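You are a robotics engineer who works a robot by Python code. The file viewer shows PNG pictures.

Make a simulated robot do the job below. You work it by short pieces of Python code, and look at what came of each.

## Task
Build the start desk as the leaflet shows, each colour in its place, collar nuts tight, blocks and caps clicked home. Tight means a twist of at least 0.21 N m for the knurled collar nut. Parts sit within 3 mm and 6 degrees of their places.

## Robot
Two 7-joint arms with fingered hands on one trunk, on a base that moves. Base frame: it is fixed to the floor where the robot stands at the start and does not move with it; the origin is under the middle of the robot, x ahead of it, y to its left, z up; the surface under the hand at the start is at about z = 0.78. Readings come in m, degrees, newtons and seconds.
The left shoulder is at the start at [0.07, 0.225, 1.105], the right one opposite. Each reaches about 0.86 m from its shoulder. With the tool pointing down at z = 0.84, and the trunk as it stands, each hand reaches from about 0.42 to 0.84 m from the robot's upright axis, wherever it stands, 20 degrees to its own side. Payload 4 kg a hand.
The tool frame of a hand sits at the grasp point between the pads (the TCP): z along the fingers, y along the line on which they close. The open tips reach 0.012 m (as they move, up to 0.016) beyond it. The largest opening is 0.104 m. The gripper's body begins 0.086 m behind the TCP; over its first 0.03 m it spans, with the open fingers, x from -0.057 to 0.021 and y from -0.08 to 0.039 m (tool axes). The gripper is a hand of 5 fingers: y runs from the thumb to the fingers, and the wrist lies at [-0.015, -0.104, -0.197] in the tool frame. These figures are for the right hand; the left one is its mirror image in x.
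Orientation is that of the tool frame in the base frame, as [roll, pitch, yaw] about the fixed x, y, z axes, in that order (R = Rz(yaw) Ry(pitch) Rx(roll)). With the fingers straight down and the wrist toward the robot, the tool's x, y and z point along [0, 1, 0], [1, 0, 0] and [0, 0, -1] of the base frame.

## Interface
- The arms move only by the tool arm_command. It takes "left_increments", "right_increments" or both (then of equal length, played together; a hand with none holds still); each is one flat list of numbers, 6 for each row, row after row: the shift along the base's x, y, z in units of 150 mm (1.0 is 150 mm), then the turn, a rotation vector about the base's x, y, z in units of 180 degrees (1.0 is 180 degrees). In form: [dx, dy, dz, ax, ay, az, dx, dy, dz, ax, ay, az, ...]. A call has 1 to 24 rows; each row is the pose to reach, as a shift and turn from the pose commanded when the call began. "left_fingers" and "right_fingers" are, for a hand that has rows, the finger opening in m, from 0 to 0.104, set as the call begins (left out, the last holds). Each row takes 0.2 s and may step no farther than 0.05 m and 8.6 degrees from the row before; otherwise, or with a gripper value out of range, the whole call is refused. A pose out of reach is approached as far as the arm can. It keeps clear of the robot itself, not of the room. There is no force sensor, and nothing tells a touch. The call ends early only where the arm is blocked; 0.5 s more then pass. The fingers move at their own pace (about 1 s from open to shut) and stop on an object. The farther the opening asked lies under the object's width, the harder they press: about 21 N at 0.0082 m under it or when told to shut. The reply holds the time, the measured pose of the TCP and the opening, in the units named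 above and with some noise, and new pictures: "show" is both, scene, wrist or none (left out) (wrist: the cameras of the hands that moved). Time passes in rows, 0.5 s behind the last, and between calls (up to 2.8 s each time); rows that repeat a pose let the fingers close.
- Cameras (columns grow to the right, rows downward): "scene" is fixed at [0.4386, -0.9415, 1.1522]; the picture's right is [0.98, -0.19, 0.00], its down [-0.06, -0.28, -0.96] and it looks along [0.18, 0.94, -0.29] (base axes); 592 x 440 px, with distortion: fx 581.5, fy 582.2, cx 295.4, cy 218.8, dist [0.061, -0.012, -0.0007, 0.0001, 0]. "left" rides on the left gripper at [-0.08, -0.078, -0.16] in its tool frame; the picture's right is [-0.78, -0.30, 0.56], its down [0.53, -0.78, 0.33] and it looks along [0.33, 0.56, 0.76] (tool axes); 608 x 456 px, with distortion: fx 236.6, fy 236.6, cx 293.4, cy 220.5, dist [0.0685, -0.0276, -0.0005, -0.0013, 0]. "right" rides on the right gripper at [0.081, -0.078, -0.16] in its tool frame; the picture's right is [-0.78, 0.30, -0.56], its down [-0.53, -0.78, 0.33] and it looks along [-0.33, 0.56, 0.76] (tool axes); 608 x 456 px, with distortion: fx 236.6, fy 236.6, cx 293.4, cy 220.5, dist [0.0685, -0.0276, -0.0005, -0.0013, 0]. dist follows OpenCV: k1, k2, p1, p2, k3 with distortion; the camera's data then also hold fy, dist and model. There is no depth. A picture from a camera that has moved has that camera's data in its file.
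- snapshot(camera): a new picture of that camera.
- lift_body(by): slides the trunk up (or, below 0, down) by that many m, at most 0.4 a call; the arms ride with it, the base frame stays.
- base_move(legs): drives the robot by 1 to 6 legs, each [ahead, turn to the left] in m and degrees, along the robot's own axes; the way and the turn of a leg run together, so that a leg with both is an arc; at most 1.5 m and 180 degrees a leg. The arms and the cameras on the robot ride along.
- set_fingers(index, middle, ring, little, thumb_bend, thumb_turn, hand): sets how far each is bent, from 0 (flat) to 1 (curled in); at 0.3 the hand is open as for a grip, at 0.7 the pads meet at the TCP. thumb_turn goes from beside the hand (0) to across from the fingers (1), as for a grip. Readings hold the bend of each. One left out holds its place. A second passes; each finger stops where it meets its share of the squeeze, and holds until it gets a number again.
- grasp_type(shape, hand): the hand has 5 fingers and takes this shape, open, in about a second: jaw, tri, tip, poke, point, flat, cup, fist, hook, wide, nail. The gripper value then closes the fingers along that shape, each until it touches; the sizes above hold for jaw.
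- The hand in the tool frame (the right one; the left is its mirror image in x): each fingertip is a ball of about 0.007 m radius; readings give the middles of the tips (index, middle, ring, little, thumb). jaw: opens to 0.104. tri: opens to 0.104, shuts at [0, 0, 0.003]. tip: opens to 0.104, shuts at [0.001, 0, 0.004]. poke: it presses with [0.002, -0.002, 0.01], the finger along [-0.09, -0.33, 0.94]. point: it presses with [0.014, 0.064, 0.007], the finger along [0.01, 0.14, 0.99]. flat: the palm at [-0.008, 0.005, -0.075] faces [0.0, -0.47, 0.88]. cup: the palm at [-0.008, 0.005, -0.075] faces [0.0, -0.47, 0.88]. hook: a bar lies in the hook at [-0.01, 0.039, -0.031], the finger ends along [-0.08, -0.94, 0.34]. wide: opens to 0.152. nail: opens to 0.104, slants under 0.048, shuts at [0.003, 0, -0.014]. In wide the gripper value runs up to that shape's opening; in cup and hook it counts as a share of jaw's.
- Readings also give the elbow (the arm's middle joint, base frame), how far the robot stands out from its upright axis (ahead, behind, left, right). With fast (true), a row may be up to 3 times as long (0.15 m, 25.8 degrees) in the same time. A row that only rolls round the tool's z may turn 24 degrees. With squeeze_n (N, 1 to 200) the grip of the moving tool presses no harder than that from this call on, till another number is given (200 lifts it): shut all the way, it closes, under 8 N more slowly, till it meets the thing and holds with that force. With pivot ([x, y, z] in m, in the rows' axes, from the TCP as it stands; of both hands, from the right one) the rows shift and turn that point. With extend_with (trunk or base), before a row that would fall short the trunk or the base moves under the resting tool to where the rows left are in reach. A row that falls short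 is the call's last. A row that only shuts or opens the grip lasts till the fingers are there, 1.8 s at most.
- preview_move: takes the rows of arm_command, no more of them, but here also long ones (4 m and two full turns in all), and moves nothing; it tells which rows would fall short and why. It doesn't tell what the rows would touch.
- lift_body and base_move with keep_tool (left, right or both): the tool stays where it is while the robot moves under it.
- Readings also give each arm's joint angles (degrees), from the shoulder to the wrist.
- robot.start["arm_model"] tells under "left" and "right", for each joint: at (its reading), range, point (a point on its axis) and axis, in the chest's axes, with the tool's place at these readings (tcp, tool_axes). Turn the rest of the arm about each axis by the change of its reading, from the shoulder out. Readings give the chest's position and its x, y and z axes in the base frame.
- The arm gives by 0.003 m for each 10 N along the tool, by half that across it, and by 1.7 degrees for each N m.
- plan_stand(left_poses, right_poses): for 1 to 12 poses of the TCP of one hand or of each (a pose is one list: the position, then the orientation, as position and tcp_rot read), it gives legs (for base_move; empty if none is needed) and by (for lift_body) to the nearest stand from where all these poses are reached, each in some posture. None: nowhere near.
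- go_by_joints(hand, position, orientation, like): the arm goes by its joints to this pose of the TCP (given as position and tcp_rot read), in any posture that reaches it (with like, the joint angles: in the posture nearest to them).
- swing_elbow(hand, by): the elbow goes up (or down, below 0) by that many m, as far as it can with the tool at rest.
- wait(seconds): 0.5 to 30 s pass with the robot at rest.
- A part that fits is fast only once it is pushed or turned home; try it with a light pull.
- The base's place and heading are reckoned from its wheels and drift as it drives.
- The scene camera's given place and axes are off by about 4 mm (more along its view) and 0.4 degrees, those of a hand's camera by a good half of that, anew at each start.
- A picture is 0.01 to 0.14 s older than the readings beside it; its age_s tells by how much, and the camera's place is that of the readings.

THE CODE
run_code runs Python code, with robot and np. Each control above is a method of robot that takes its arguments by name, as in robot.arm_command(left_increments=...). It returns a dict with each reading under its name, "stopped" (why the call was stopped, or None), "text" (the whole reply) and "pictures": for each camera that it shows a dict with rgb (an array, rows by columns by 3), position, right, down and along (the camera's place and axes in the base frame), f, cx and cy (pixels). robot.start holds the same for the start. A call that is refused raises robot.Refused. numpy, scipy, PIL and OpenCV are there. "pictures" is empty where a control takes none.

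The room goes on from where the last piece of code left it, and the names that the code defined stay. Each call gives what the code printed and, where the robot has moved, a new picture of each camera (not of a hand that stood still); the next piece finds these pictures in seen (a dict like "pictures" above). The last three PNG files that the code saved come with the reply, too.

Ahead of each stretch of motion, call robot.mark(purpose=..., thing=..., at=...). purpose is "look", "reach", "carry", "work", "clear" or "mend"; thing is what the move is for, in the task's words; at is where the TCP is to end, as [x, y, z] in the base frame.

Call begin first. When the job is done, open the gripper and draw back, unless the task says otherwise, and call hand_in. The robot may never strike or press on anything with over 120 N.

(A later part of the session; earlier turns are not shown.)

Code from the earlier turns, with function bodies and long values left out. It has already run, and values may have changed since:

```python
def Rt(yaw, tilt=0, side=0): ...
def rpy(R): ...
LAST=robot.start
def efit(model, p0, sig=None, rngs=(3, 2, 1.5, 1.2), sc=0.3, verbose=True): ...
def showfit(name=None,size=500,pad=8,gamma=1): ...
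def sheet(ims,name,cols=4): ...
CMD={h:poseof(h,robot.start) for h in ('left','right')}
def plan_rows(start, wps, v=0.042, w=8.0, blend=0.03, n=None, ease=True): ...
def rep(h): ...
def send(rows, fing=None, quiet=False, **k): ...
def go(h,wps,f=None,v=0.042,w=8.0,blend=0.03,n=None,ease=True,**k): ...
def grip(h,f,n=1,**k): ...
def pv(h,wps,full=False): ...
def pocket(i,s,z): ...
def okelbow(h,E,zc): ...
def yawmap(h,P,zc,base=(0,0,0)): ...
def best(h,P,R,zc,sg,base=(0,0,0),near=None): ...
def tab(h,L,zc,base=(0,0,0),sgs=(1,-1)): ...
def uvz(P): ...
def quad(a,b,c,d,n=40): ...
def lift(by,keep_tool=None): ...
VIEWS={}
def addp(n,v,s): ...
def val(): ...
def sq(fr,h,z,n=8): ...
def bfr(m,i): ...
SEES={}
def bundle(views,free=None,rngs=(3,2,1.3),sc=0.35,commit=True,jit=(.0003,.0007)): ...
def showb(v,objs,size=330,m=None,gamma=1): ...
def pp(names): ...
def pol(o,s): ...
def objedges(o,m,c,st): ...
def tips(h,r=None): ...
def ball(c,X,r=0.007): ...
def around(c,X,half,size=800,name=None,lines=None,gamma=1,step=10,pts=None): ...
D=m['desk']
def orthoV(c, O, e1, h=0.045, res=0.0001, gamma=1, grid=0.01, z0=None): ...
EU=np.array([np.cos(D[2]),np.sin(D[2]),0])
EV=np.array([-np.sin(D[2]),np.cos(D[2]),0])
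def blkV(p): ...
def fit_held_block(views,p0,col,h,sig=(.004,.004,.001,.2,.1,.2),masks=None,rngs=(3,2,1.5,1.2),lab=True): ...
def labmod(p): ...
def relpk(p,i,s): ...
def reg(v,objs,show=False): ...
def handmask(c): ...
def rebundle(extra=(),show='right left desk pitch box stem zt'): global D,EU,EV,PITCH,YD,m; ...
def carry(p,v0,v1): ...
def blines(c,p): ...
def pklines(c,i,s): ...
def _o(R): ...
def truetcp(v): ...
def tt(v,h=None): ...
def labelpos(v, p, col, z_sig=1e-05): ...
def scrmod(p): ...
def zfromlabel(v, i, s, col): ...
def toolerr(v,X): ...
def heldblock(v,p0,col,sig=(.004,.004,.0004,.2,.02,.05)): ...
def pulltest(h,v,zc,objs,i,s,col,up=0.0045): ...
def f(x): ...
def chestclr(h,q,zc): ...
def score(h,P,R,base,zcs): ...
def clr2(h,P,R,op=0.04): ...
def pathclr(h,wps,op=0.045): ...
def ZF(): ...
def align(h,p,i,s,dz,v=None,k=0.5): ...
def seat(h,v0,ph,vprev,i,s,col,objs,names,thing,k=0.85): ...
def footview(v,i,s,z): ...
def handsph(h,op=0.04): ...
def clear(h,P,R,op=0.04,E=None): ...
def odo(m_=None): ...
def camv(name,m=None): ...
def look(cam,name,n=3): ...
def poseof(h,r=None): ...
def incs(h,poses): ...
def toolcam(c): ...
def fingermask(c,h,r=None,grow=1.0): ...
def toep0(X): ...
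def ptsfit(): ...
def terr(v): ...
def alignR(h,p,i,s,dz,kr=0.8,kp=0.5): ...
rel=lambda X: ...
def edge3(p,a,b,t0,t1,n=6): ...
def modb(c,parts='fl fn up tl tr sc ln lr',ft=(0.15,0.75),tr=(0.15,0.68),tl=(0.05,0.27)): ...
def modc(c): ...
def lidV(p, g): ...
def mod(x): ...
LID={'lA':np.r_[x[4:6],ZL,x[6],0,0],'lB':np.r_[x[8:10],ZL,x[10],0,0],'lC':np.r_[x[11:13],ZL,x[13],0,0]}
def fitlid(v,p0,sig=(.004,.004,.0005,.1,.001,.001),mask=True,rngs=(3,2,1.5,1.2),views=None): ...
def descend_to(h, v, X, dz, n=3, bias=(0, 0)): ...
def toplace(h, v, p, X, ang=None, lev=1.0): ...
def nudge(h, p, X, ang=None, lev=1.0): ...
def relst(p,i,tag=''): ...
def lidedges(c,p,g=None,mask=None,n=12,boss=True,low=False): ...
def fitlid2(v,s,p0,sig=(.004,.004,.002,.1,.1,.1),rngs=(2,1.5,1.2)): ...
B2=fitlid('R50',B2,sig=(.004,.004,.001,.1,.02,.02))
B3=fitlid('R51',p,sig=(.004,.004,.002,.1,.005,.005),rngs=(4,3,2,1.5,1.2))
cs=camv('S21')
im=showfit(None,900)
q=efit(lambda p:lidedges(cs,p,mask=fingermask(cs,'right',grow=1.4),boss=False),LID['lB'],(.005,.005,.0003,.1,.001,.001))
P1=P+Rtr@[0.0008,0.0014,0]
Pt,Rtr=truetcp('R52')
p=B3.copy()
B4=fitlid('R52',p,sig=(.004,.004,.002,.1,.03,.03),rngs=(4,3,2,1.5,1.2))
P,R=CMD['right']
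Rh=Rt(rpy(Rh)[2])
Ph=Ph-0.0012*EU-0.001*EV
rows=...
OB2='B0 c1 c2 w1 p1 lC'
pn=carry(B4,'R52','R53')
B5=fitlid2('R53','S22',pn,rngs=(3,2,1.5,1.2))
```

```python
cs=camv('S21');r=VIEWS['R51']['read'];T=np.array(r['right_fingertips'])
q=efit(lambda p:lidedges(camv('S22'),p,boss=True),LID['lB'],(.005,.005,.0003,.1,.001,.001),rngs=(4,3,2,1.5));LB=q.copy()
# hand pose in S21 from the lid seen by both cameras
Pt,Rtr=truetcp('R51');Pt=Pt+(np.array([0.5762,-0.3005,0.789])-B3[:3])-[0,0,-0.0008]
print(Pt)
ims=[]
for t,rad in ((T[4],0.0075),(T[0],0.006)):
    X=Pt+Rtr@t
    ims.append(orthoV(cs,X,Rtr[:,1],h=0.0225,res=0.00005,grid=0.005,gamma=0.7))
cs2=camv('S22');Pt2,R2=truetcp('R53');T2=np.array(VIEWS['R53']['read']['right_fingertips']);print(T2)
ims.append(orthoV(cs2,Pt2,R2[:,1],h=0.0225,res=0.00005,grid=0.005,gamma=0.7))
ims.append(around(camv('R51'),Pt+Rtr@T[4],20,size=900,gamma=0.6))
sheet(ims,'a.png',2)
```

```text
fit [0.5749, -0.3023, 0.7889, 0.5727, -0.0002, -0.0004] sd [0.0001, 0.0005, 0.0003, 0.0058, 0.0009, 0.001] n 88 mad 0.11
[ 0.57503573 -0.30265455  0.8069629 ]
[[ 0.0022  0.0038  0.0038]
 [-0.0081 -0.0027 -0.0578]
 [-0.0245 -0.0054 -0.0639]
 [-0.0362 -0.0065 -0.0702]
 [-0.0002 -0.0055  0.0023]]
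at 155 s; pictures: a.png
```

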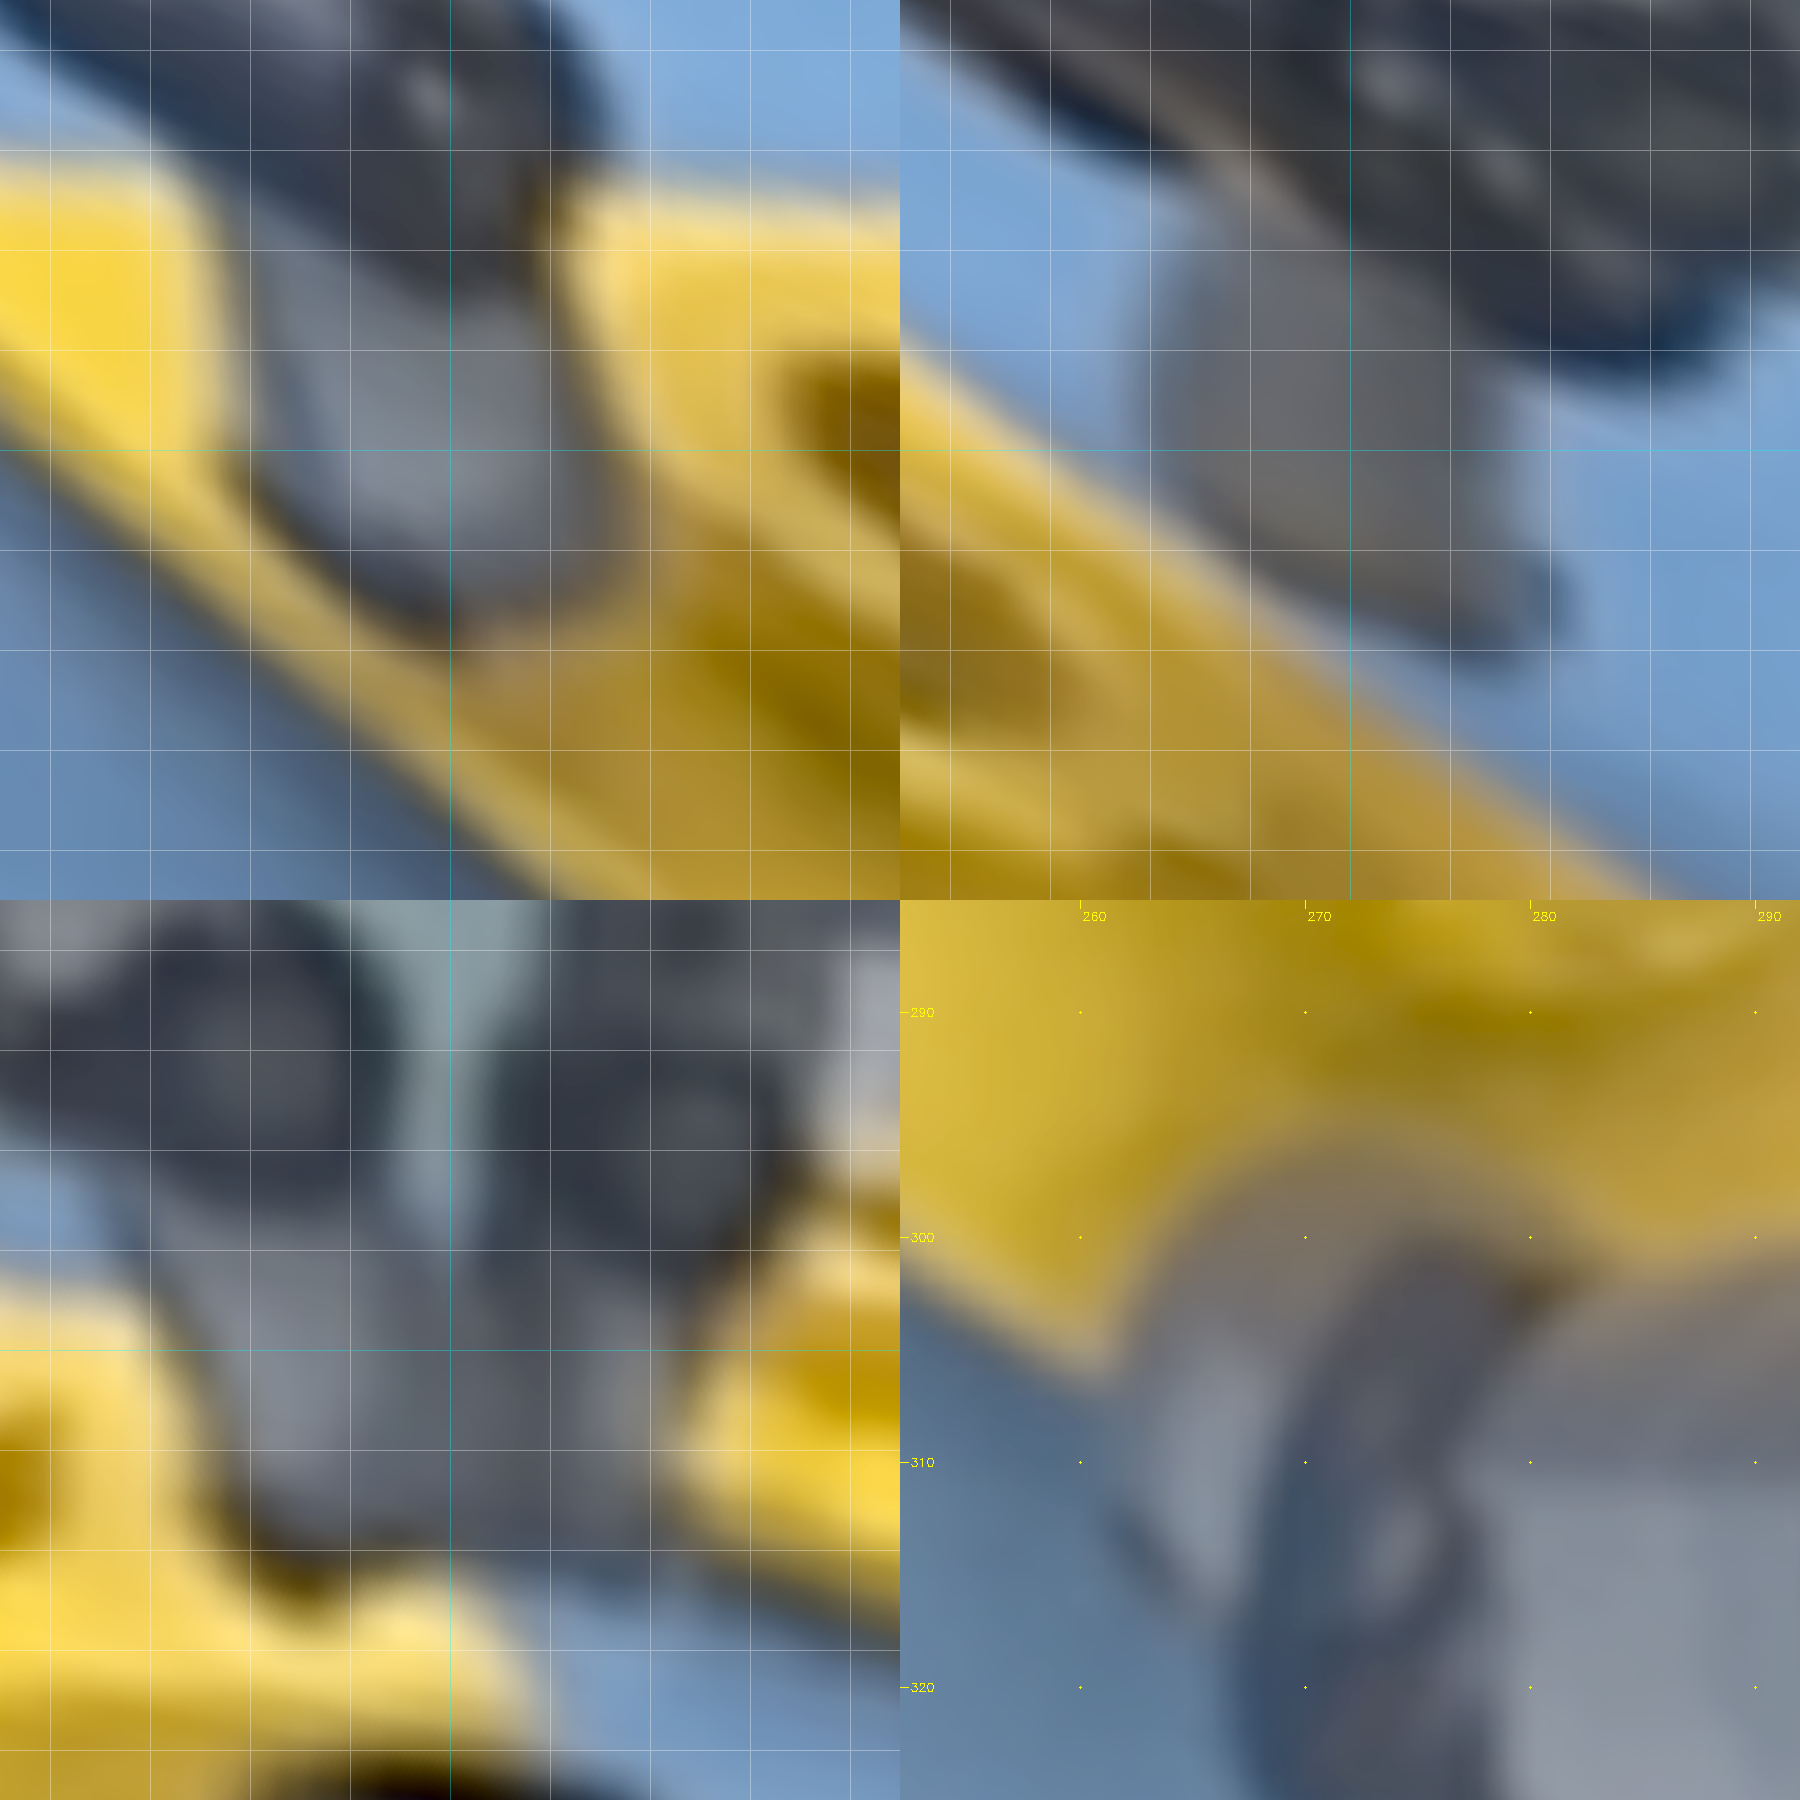

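```python
P,R=CMD['right'];B=LB.copy();B[4:]=0;YB=88
w=[(P+[0.012,-0.03,0.02],R),(np.r_[B[:2]+[-0.025,0.05],0.868],Rt(YB+4)),(np.r_[B[:2],0.822],Rt(YB))]
pathclr('right',w,0.052);pv('right',w);pv('right',[(pocket(2,0,0.84),Rt(164))])
robot.mark(purpose='mend',thing='lid',at=[B[0],B[1],0.8005])
go('right',w,f=0.048)
look('right','R54');SEES['R54']=[]
lidedges.low=False
B2=fitlid('R54',B,sig=(.005,.005,.002,.1,.005,.005),rngs=(4,3,2,1.5,1.2));showfit('a.png',900);toolerr('R54',B2[:3]);tt('R54')
```

```text
min clearance {'leaf': (0.151, 0), 'belt': (0.188, 2), 'wall': (0.355, 2)}
right 5 every row is in reach
right 4 every row is in reach
right t=157.4 P [0.5763972154609144, -0.30046062083975517, 0.8217] rpy [-179.8, -0.2, 88.6] err mm [1.5, 1.8, -0.3] deg [0.2, 0.2, -0.0] open 0.048 q [8, 70, -73, 94, -19, -38, 122] chest 1.409
fit [0.575, -0.3014, 0.7895, 0.5761, 0.0007, 0.0035] sd [0.0002, 0.0001, 0.0004, 0.0031, 0.0041, 0.0035] n 72 mad 0.12
target in tool mm [-3.5 -1.  33.3]
R54 true TCP [0.5763, -0.298, 0.8228] minus cmd uvz mm [2.7, 3.6, 0.8] rot [0.13, 0.26, -0.05]
at 157 s; pictures: scene, right, a.png
```

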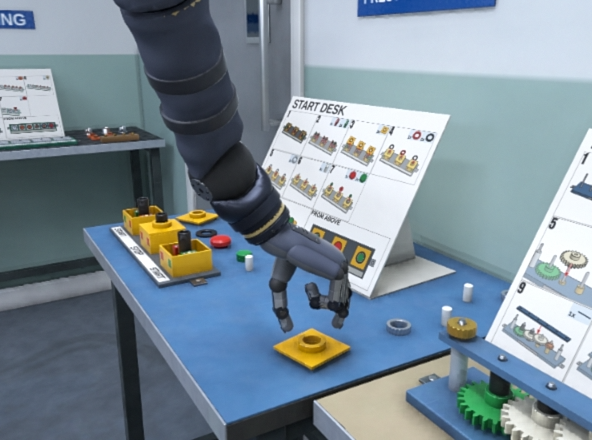

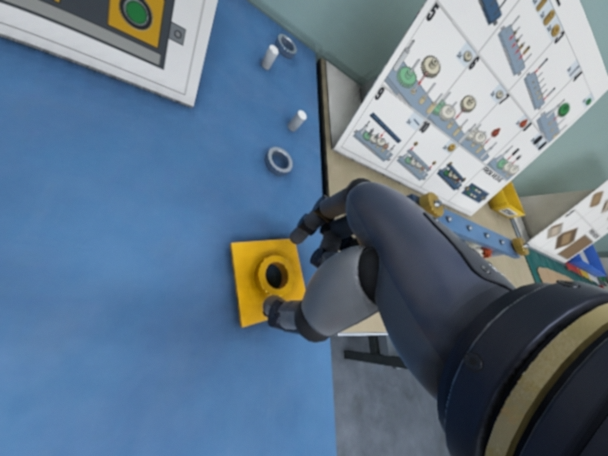

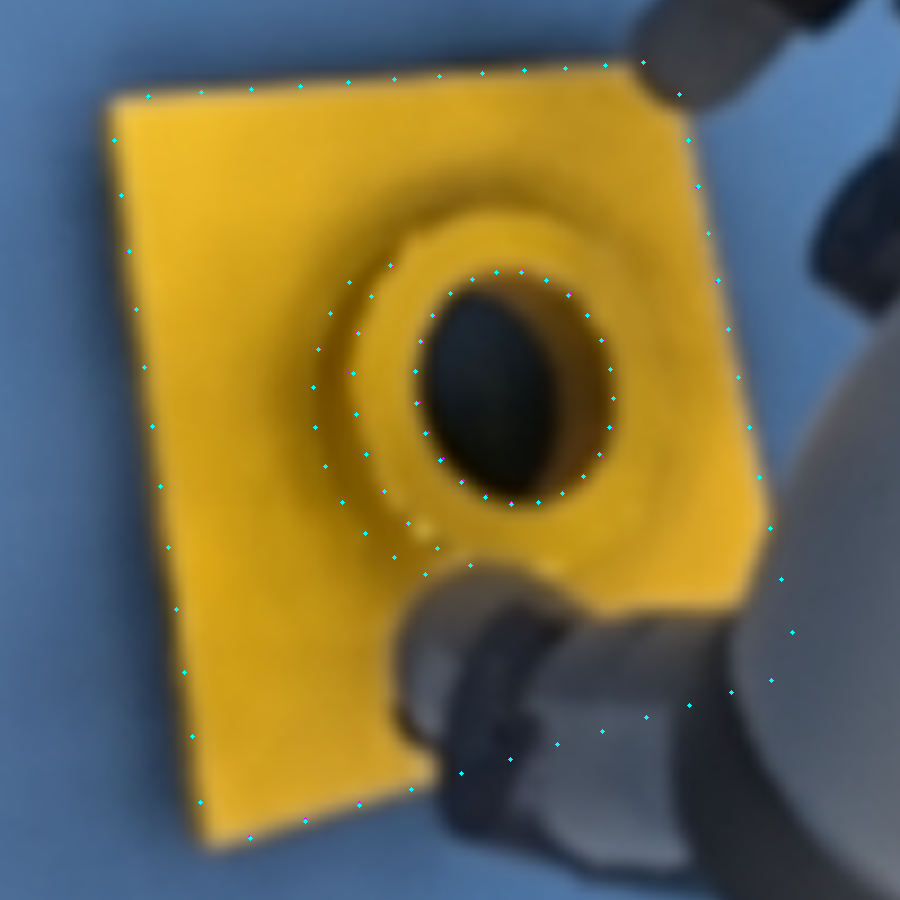

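```python
P,R=CMD['right'];Pt,Rtr=truetcp('R54')
P1=P+Rtr@[-0.0037,-0.0003,0.0228]
robot.mark(purpose='mend',thing='lid',at=P1.tolist())
send({'right':[(P1+[0,0,d],R) for d in (0.012,0.003,0)]})
look('right','R55');SEES['R55']=[]
Pt,Rtr=truetcp('R55');p=B2.copy();p[:3]=Pt+Rtr@[0.0,0.0,0.011];p[4:]=0
B3=fitlid('R55',p,sig=(.004,.004,.002,.1,.01,.01),rngs=(4,3,2,1.5,1.2));e,_=toolerr('R55',B3[:3]);tt('R55')
if abs(e[0]-0.0005)<0.0016 and e[2]<0.0118:
    grip('right',0.0,squeeze_n=8);print(LAST['right_fingertips'])
    look('right','R56');SEES['R56']=[];B3=fitlid('R56',carry(B3,'R55','R56'),sig=(.004,.004,.002,.1,.02,.02),rngs=(4,3,2,1.5,1.2));e,_=toolerr('R56',B3[:3])
showfit('a.png',900);
```

```text
right t=158.5 P [0.5743489792650963, -0.3049388714453087, 0.8009] rpy [179.7, -0.1, 88.5] err mm [-0.0, 1.0, 1.7] deg [0.1, -0.3, -0.1] open 0.048 q [6, 67, -72, 89, -22, -36, 124] chest 1.409
fit [0.576, -0.303, 0.7903, 0.5694, 0.0085, -0.0105] sd [0.0002, 0.0002, 0.0004, 0.0037, 0.0056, 0.0066] n 65 mad 0.14
target in tool mm [ 0.4  0.7 12.5]
R55 true TCP [0.5752, -0.3034, 0.8028] minus cmd uvz mm [1.6, 2.1, 3.6] rot [0.04, -0.14, -0.1]
at 158 s; pictures: scene, right, a.png
```

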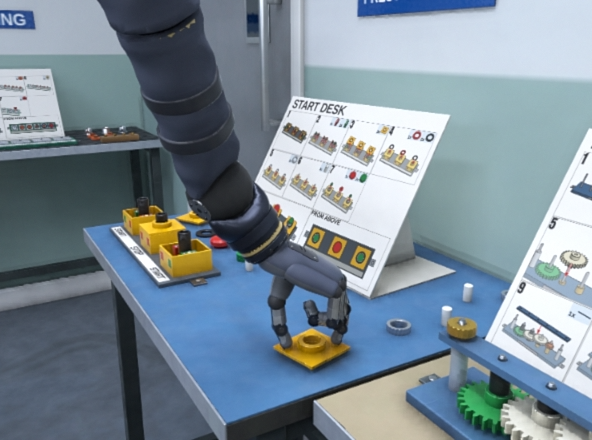

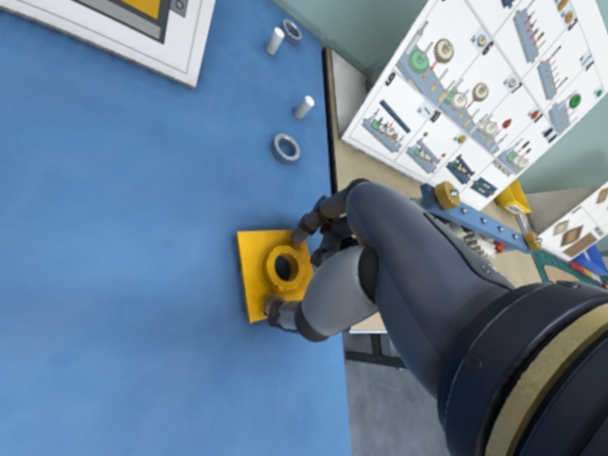

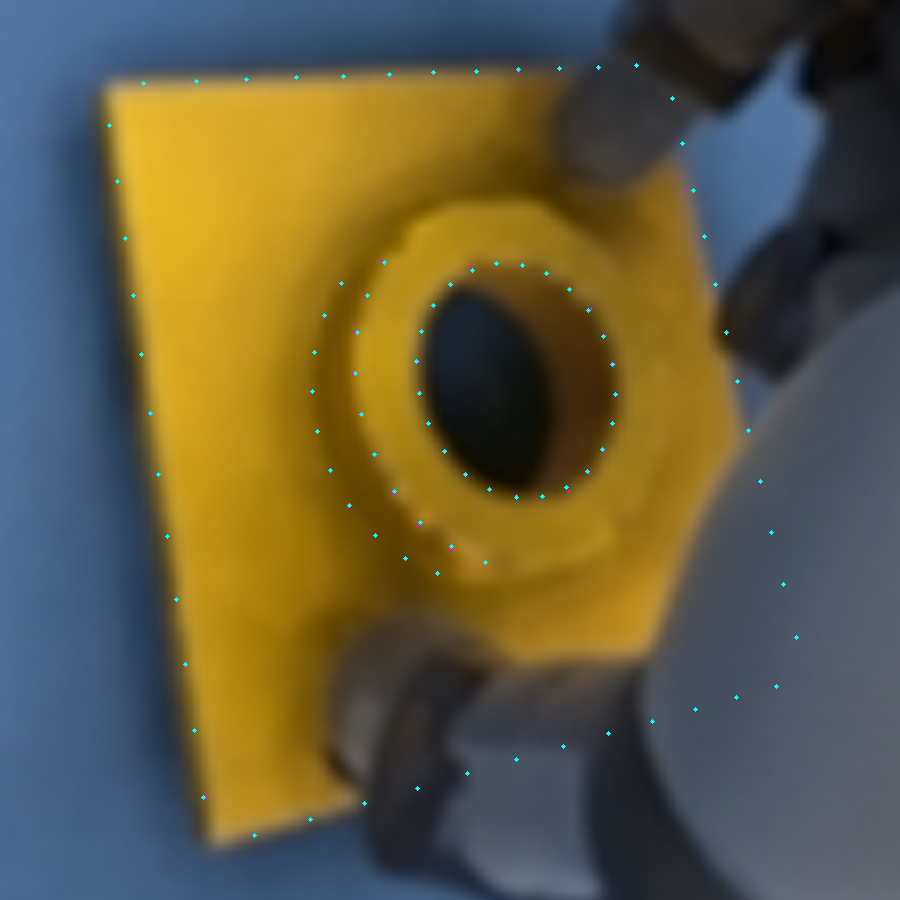

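```python
P,R=CMD['right']
send({'right':[(P+[0,0,0.0012],R)]},{'right':0.0},squeeze_n=3.5,quiet=True)
grip('right',0.0);T=np.array(LAST['right_fingertips']);print(T[0],T[4],T[0,1]-T[4,1])
look('right','R56');SEES['R56']=[];B3=fitlid('R56',carry(B3,'R55','R56'),sig=(.004,.004,.002,.1,.02,.02),rngs=(4,3,2,1.5,1.2));e,_=toolerr('R56',B3[:3])
look('scene','S23');sheet([showfit(None,900),around(camv('S23'),B3[:3],45,size=900)],'a.png',2)
```

```text
right t=159.9 P [0.5746500364280651, -0.30484210066136475, 0.8025] rpy [179.7, -0.1, 88.5] err mm [0.3, 1.1, 2.1] deg [0.1, -0.3, -0.1] open 0.0281 q [6, 67, -72, 90, -22, -36, 124] chest 1.410
[-0.0008  0.0215  0.0044] [-0.001  -0.0253  0.0029] 0.046799999999999994
fit [0.5744, -0.3036, 0.7893, 0.5714, 0.0068, -0.0142] sd [0.0002, 0.0002, 0.0003, 0.0036, 0.0063, 0.0078] n 64 mad 0.11
target in tool mm [ 0.1 -1.1 13.7]
at 160 s; pictures: scene, right, a.png
```

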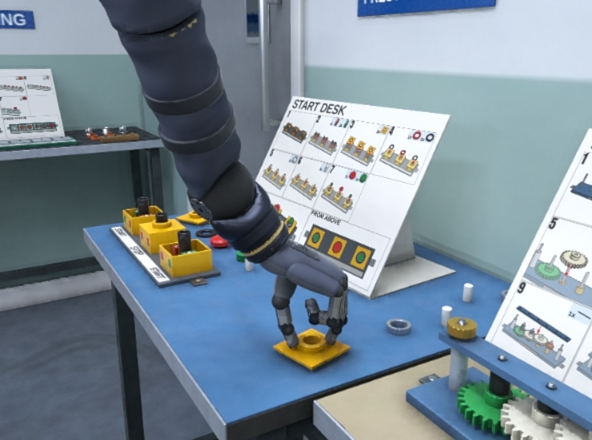

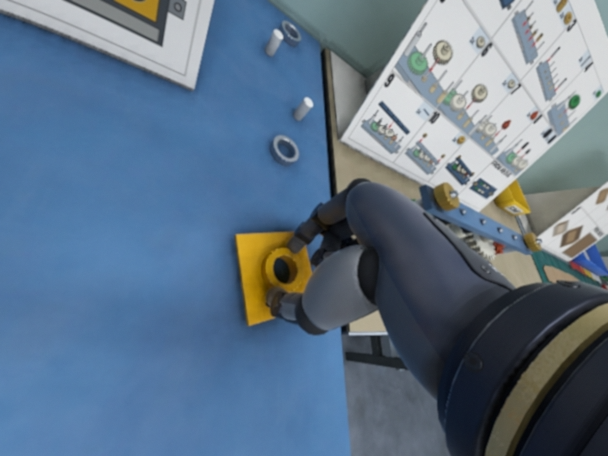

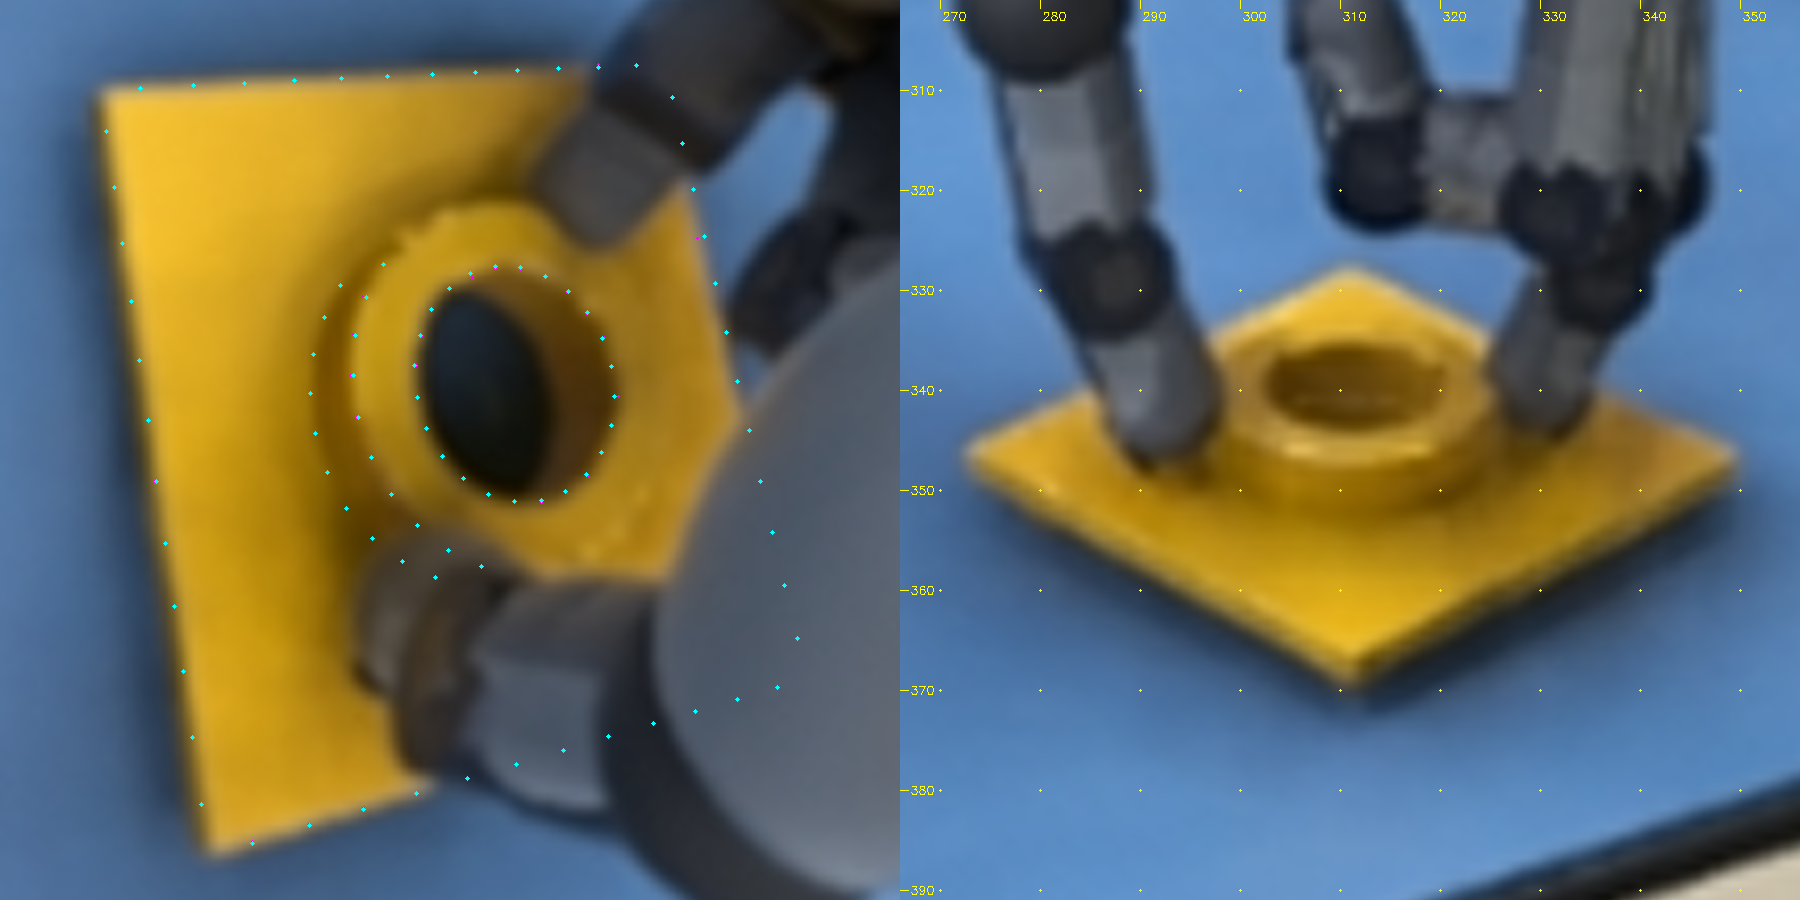

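```python
P,R=CMD['right']
robot.mark(purpose='carry',thing='lid',at=pocket(2,0,0.875).tolist())
send({'right':[(P+[0,0,d],R) for d in (0.003,0.007,0.013)]})
T=np.array(LAST['right_fingertips']);print(T[0],T[4],T[0,1]-T[4,1])
look('right','R57');SEES['R57']=[];B4=fitlid('R57',carry(B3,'R56','R57'),sig=(.004,.004,.002,.1,.05,.05),rngs=(4,3,2,1.5,1.2));e,_=toolerr('R57',B4[:3])
look('scene','S24');sheet([showfit(None,900),around(camv('S24'),B3[:3],45,size=900)],'a.png',2)
```

```text
right t=160.8 P [0.5740597413943781, -0.30393570572911693, 0.8125] rpy [-179.8, -0.2, 88.5] err mm [-0.3, 2.0, -0.9] deg [0.2, 0.2, -0.1] open 0.0261 q [6, 69, -72, 92, -20, -37, 123] chest 1.410
[-0.0013  0.0212  0.0046] [-0.001  -0.0253  0.0029] 0.0465
fit [0.5745, -0.3032, 0.7993, 0.595, 0.0067, -0.0225] sd [0.0002, 0.0002, 0.0004, 0.0037, 0.007, 0.0086] n 64 mad 0.19
target in tool mm [-0.2 -0.9 14.7]
at 161 s; pictures: scene, right, a.png
```

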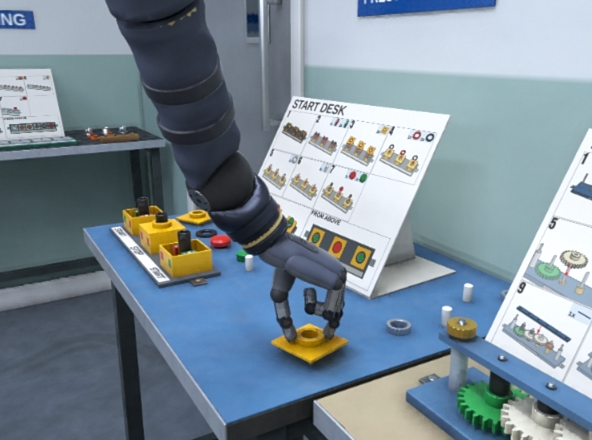

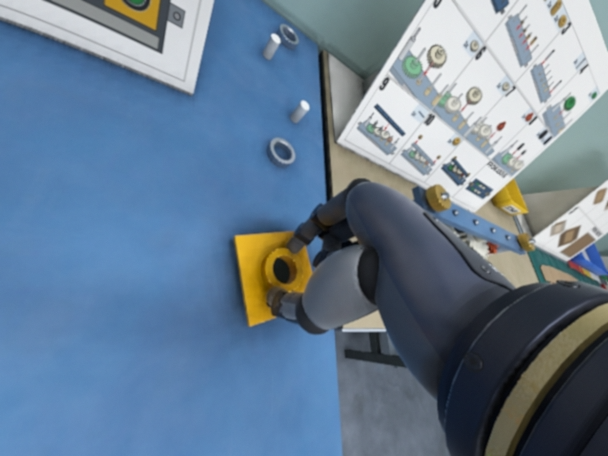

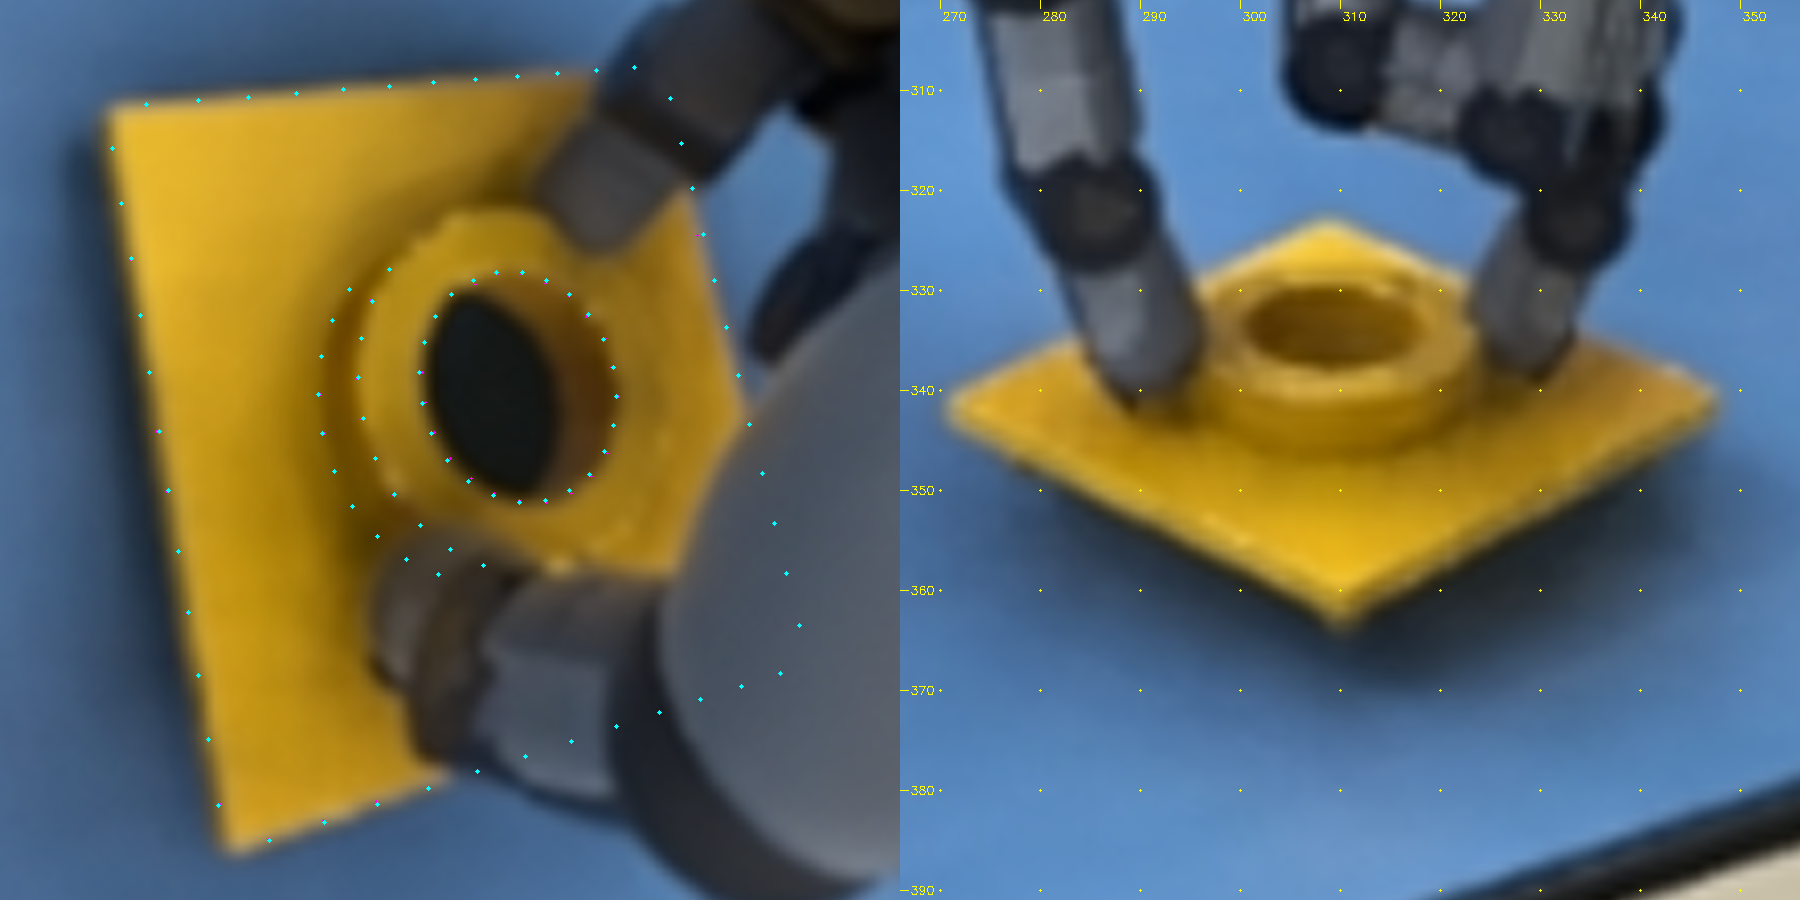

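```python
P,R=CMD['right'];B4[4:]=0;lidedges.low=True
Ph,Rh=toplace('right','R57',B4,pocket(2,0,0.861),D[2]+np.pi/2,0);Rh=Rt(rpy(Rh)[2]);Ph=Ph-0.001*EU-0.001*EV
print(Ph,rpy(Rh))
robot.mark(purpose='carry',thing='lid',at=Ph.tolist())
go('right',[(np.r_[Ph[:2]*0.25+P[:2]*0.75,0.845],Rt(108)),(np.r_[Ph[:2]*0.7+P[:2]*0.3,0.885],Rt(145)),(Ph+[0.005,-0.012,0.012],Rh),(Ph,Rh)],v=0.034,w=7)
T=np.array(LAST['right_fingertips']);print(T[0],T[4],T[0,1]-T[4,1])
look('right','R58');reg('R58','B0 c1 c2 w1 w2 p1 lC');tt('R58');look('scene','S25')
pn=carry(B4,'R57','R58');relst(pn,2,'pred')
B5=fitlid2('R58','S25',pn,rngs=(3,2,1.5,1.2));relst(B5,2,'fit');showfit('a.png',900);toolerr('R58',B5[:3]);
```

```text
[0.42328279 0.00331677 0.87569364] [180.           0.         162.50192677]
right t=163.9 P [0.4238554402386463, 0.0035959640454254313, 0.8775] rpy [-179.8, -0.3, 163.0] err mm [0.6, 0.3, 1.8] deg [-0.1, 0.3, -0.1] open 0.0254 q [34, 52, -98, 115, -1, -36, 52] chest 1.409
[0.0007 0.0216 0.005 ] [-0.0013 -0.0249  0.0027] 0.0465
R58 jit [0.3, 0.4, -0.6, -1.1, 1.0, -0.6] {'B0': 0.42, 'c1': None, 'c2': 0.2, 'w1': 0.19, 'w2': 0.13, 'p1': None, 'lC': 0.08}
R58 true TCP [0.4236, 0.0037, 0.878] minus cmd uvz mm [0.5, 0.3, 2.3] rot [-0.13, 0.31, -0.14]
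pred u -0.6 v -0.7 z 0.8633 yaw -0.1 pitch -0.0 roll 0.2
fit [0.4233, 0.0024, 0.8632, 1.8986, 0.002, -0.0189] sd [0.0001, 0.0001, 0.0002, 0.0035, 0.0047, 0.0054] n 84 mad 0.22
fit u -0.8 v -1.0 z 0.8632 yaw 0.0 pitch 0.1 roll -1.1
target in tool mm [-0.2 -1.3 14.8]
at 164 s; pictures: scene, right, a.png
```

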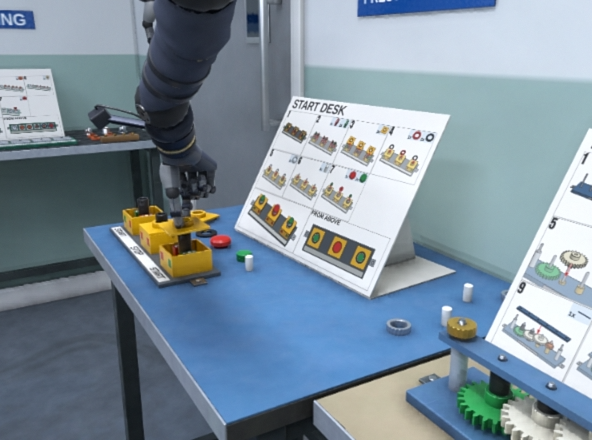

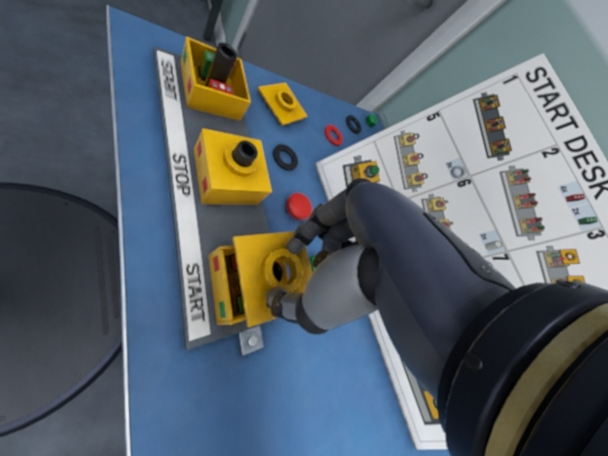

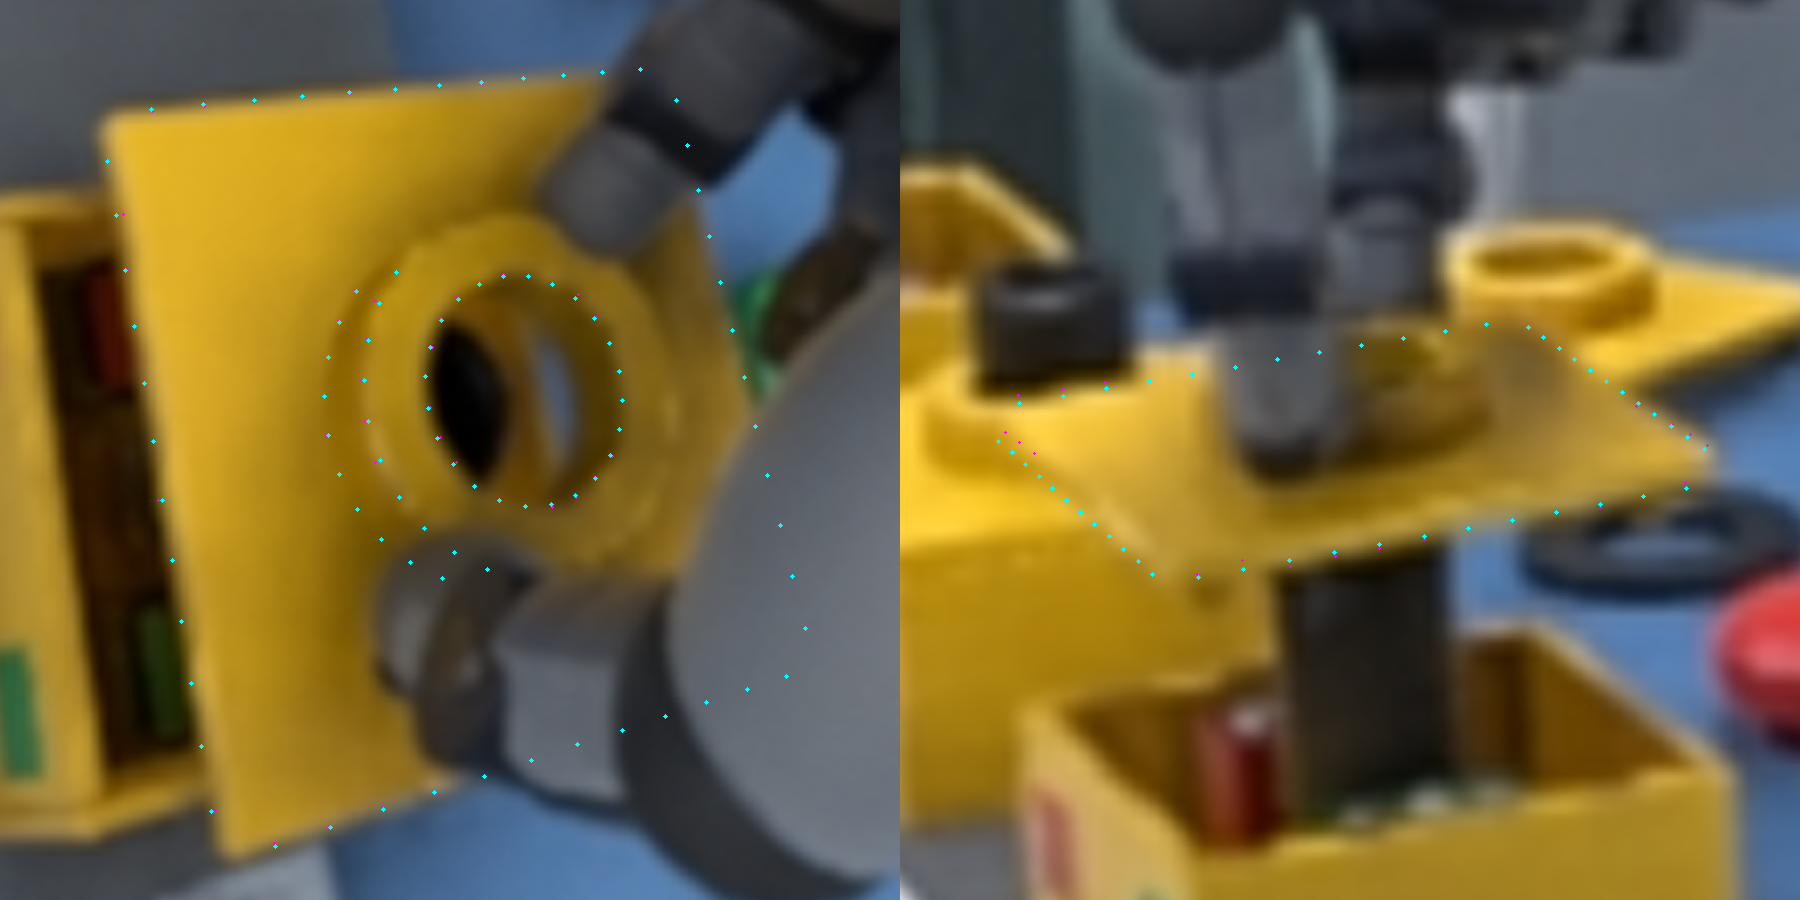

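```python
def setlid(h,v0,p,i,objs,names,ang):
    Pt,_=truetcp(v0);dep=Pt[2]-p[2]
    P,R=nudge(h,p,pocket(i,0,p[2]),ang,0.4);zf=0.8258+dep
    robot.mark(purpose='carry',thing='lid',at=[P[0],P[1],zf])
    send({h:[(np.r_[P[:2],z+dep],R) for z in (0.858,0.8545,0.8505)]})
    look(h,names[0]);reg(names[0],objs);tt(names[0])
    pn=carry(p,v0,names[0]);relst(pn,i,'pred');q=fitlid(names[0],pn,sig=(.004,.004,.002,.1,.1,.1),rngs=(2,1.5,1.2));relst(q,i,'fit')
    if q[2]<0.8535 and pn[2]<0.8535:
        P,R=nudge(h,(pn+q)/2,pocket(i,0,pn[2]),ang,0.);P=0.65*P+0.35*CMD[h][0]
        send({h:[(np.r_[P[:2],zf+d],R) for d in (0.015,0.007,0.003,0)]})
        look(h,names[1]);reg(names[1],objs);tt(names[1]);look('scene',names[2])
        pn=carry(p,v0,names[1]);relst(pn,i,'pred')
        sheet([around(camv(names[1]),pocket(i,0,0.827),65,size=900),around(camv(names[2]),pocket(i,0,0.827),35,size=900)],'a.png',2)
    else: showfit('a.png',900)
setlid('right','R58',B5,2,'B0 c2 w1 w2 lC',['R59','R60','S26'],D[2]+np.pi/2)
```

```text
right t=164.8 P [0.42348125087623506, 0.006000123424721711, 0.866] rpy [-179.9, -0.3, 163.0] err mm [-0.3, 1.4, 0.7] deg [0.1, -0.1, -0.1] open 0.027 q [33, 51, -98, 113, -2, -34, 52] chest 1.409
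R59 jit [0.3, -0.1, -0.3, -0.4, 0.4, 1.0] {'B0': 0.35, 'c2': 0.16, 'w1': 0.22, 'w2': 0.21, 'lC': 0.06}
R59 true TCP [0.4243, 0.0059, 0.8676] minus cmd uvz mm [0.9, 1.1, 2.2] rot [0.08, -0.15, -0.13]
pred u 0.5 v 0.8 z 0.8527 yaw 0.0 pitch 0.0 roll -1.2
fit [0.4232, 0.0046, 0.8533, 1.868, 0.0011, -0.0409] sd [0.0002, 0.0001, 0.0004, 0.0043, 0.0074, 0.0099] n 60 mad 0.21
fit u -0.3 v 1.1 z 0.8533 yaw -1.7 pitch 0.1 roll -2.3
right t=165.8 P [0.4243683051484361, 0.0047905223672776096, 0.8409] rpy [180.0, -0.4, 163.7] err mm [0.4, 0.8, 0.3] deg [0.2, -0.0, -0.2] open 0.0272 q [30, 49, -97, 108, -4, -31, 52] chest 1.409
R60 jit [-0.5, 0.5, -0.7, -0.9, -0.6, -1.4] {'B0': 0.35, 'c2': 0.3, 'w1': 0.18, 'w2': 0.18, 'lC': 0.09}
R60 true TCP [0.4243, 0.0055, 0.8416] minus cmd uvz mm [0.8, 1.3, 0.9] rot [-0.01, -0.12, -0.11]
pred u 0.4 v 0.4 z 0.8267 yaw 0.9 pitch 0.1 roll -1.1
at 166 s; pictures: scene, right, a.png
```

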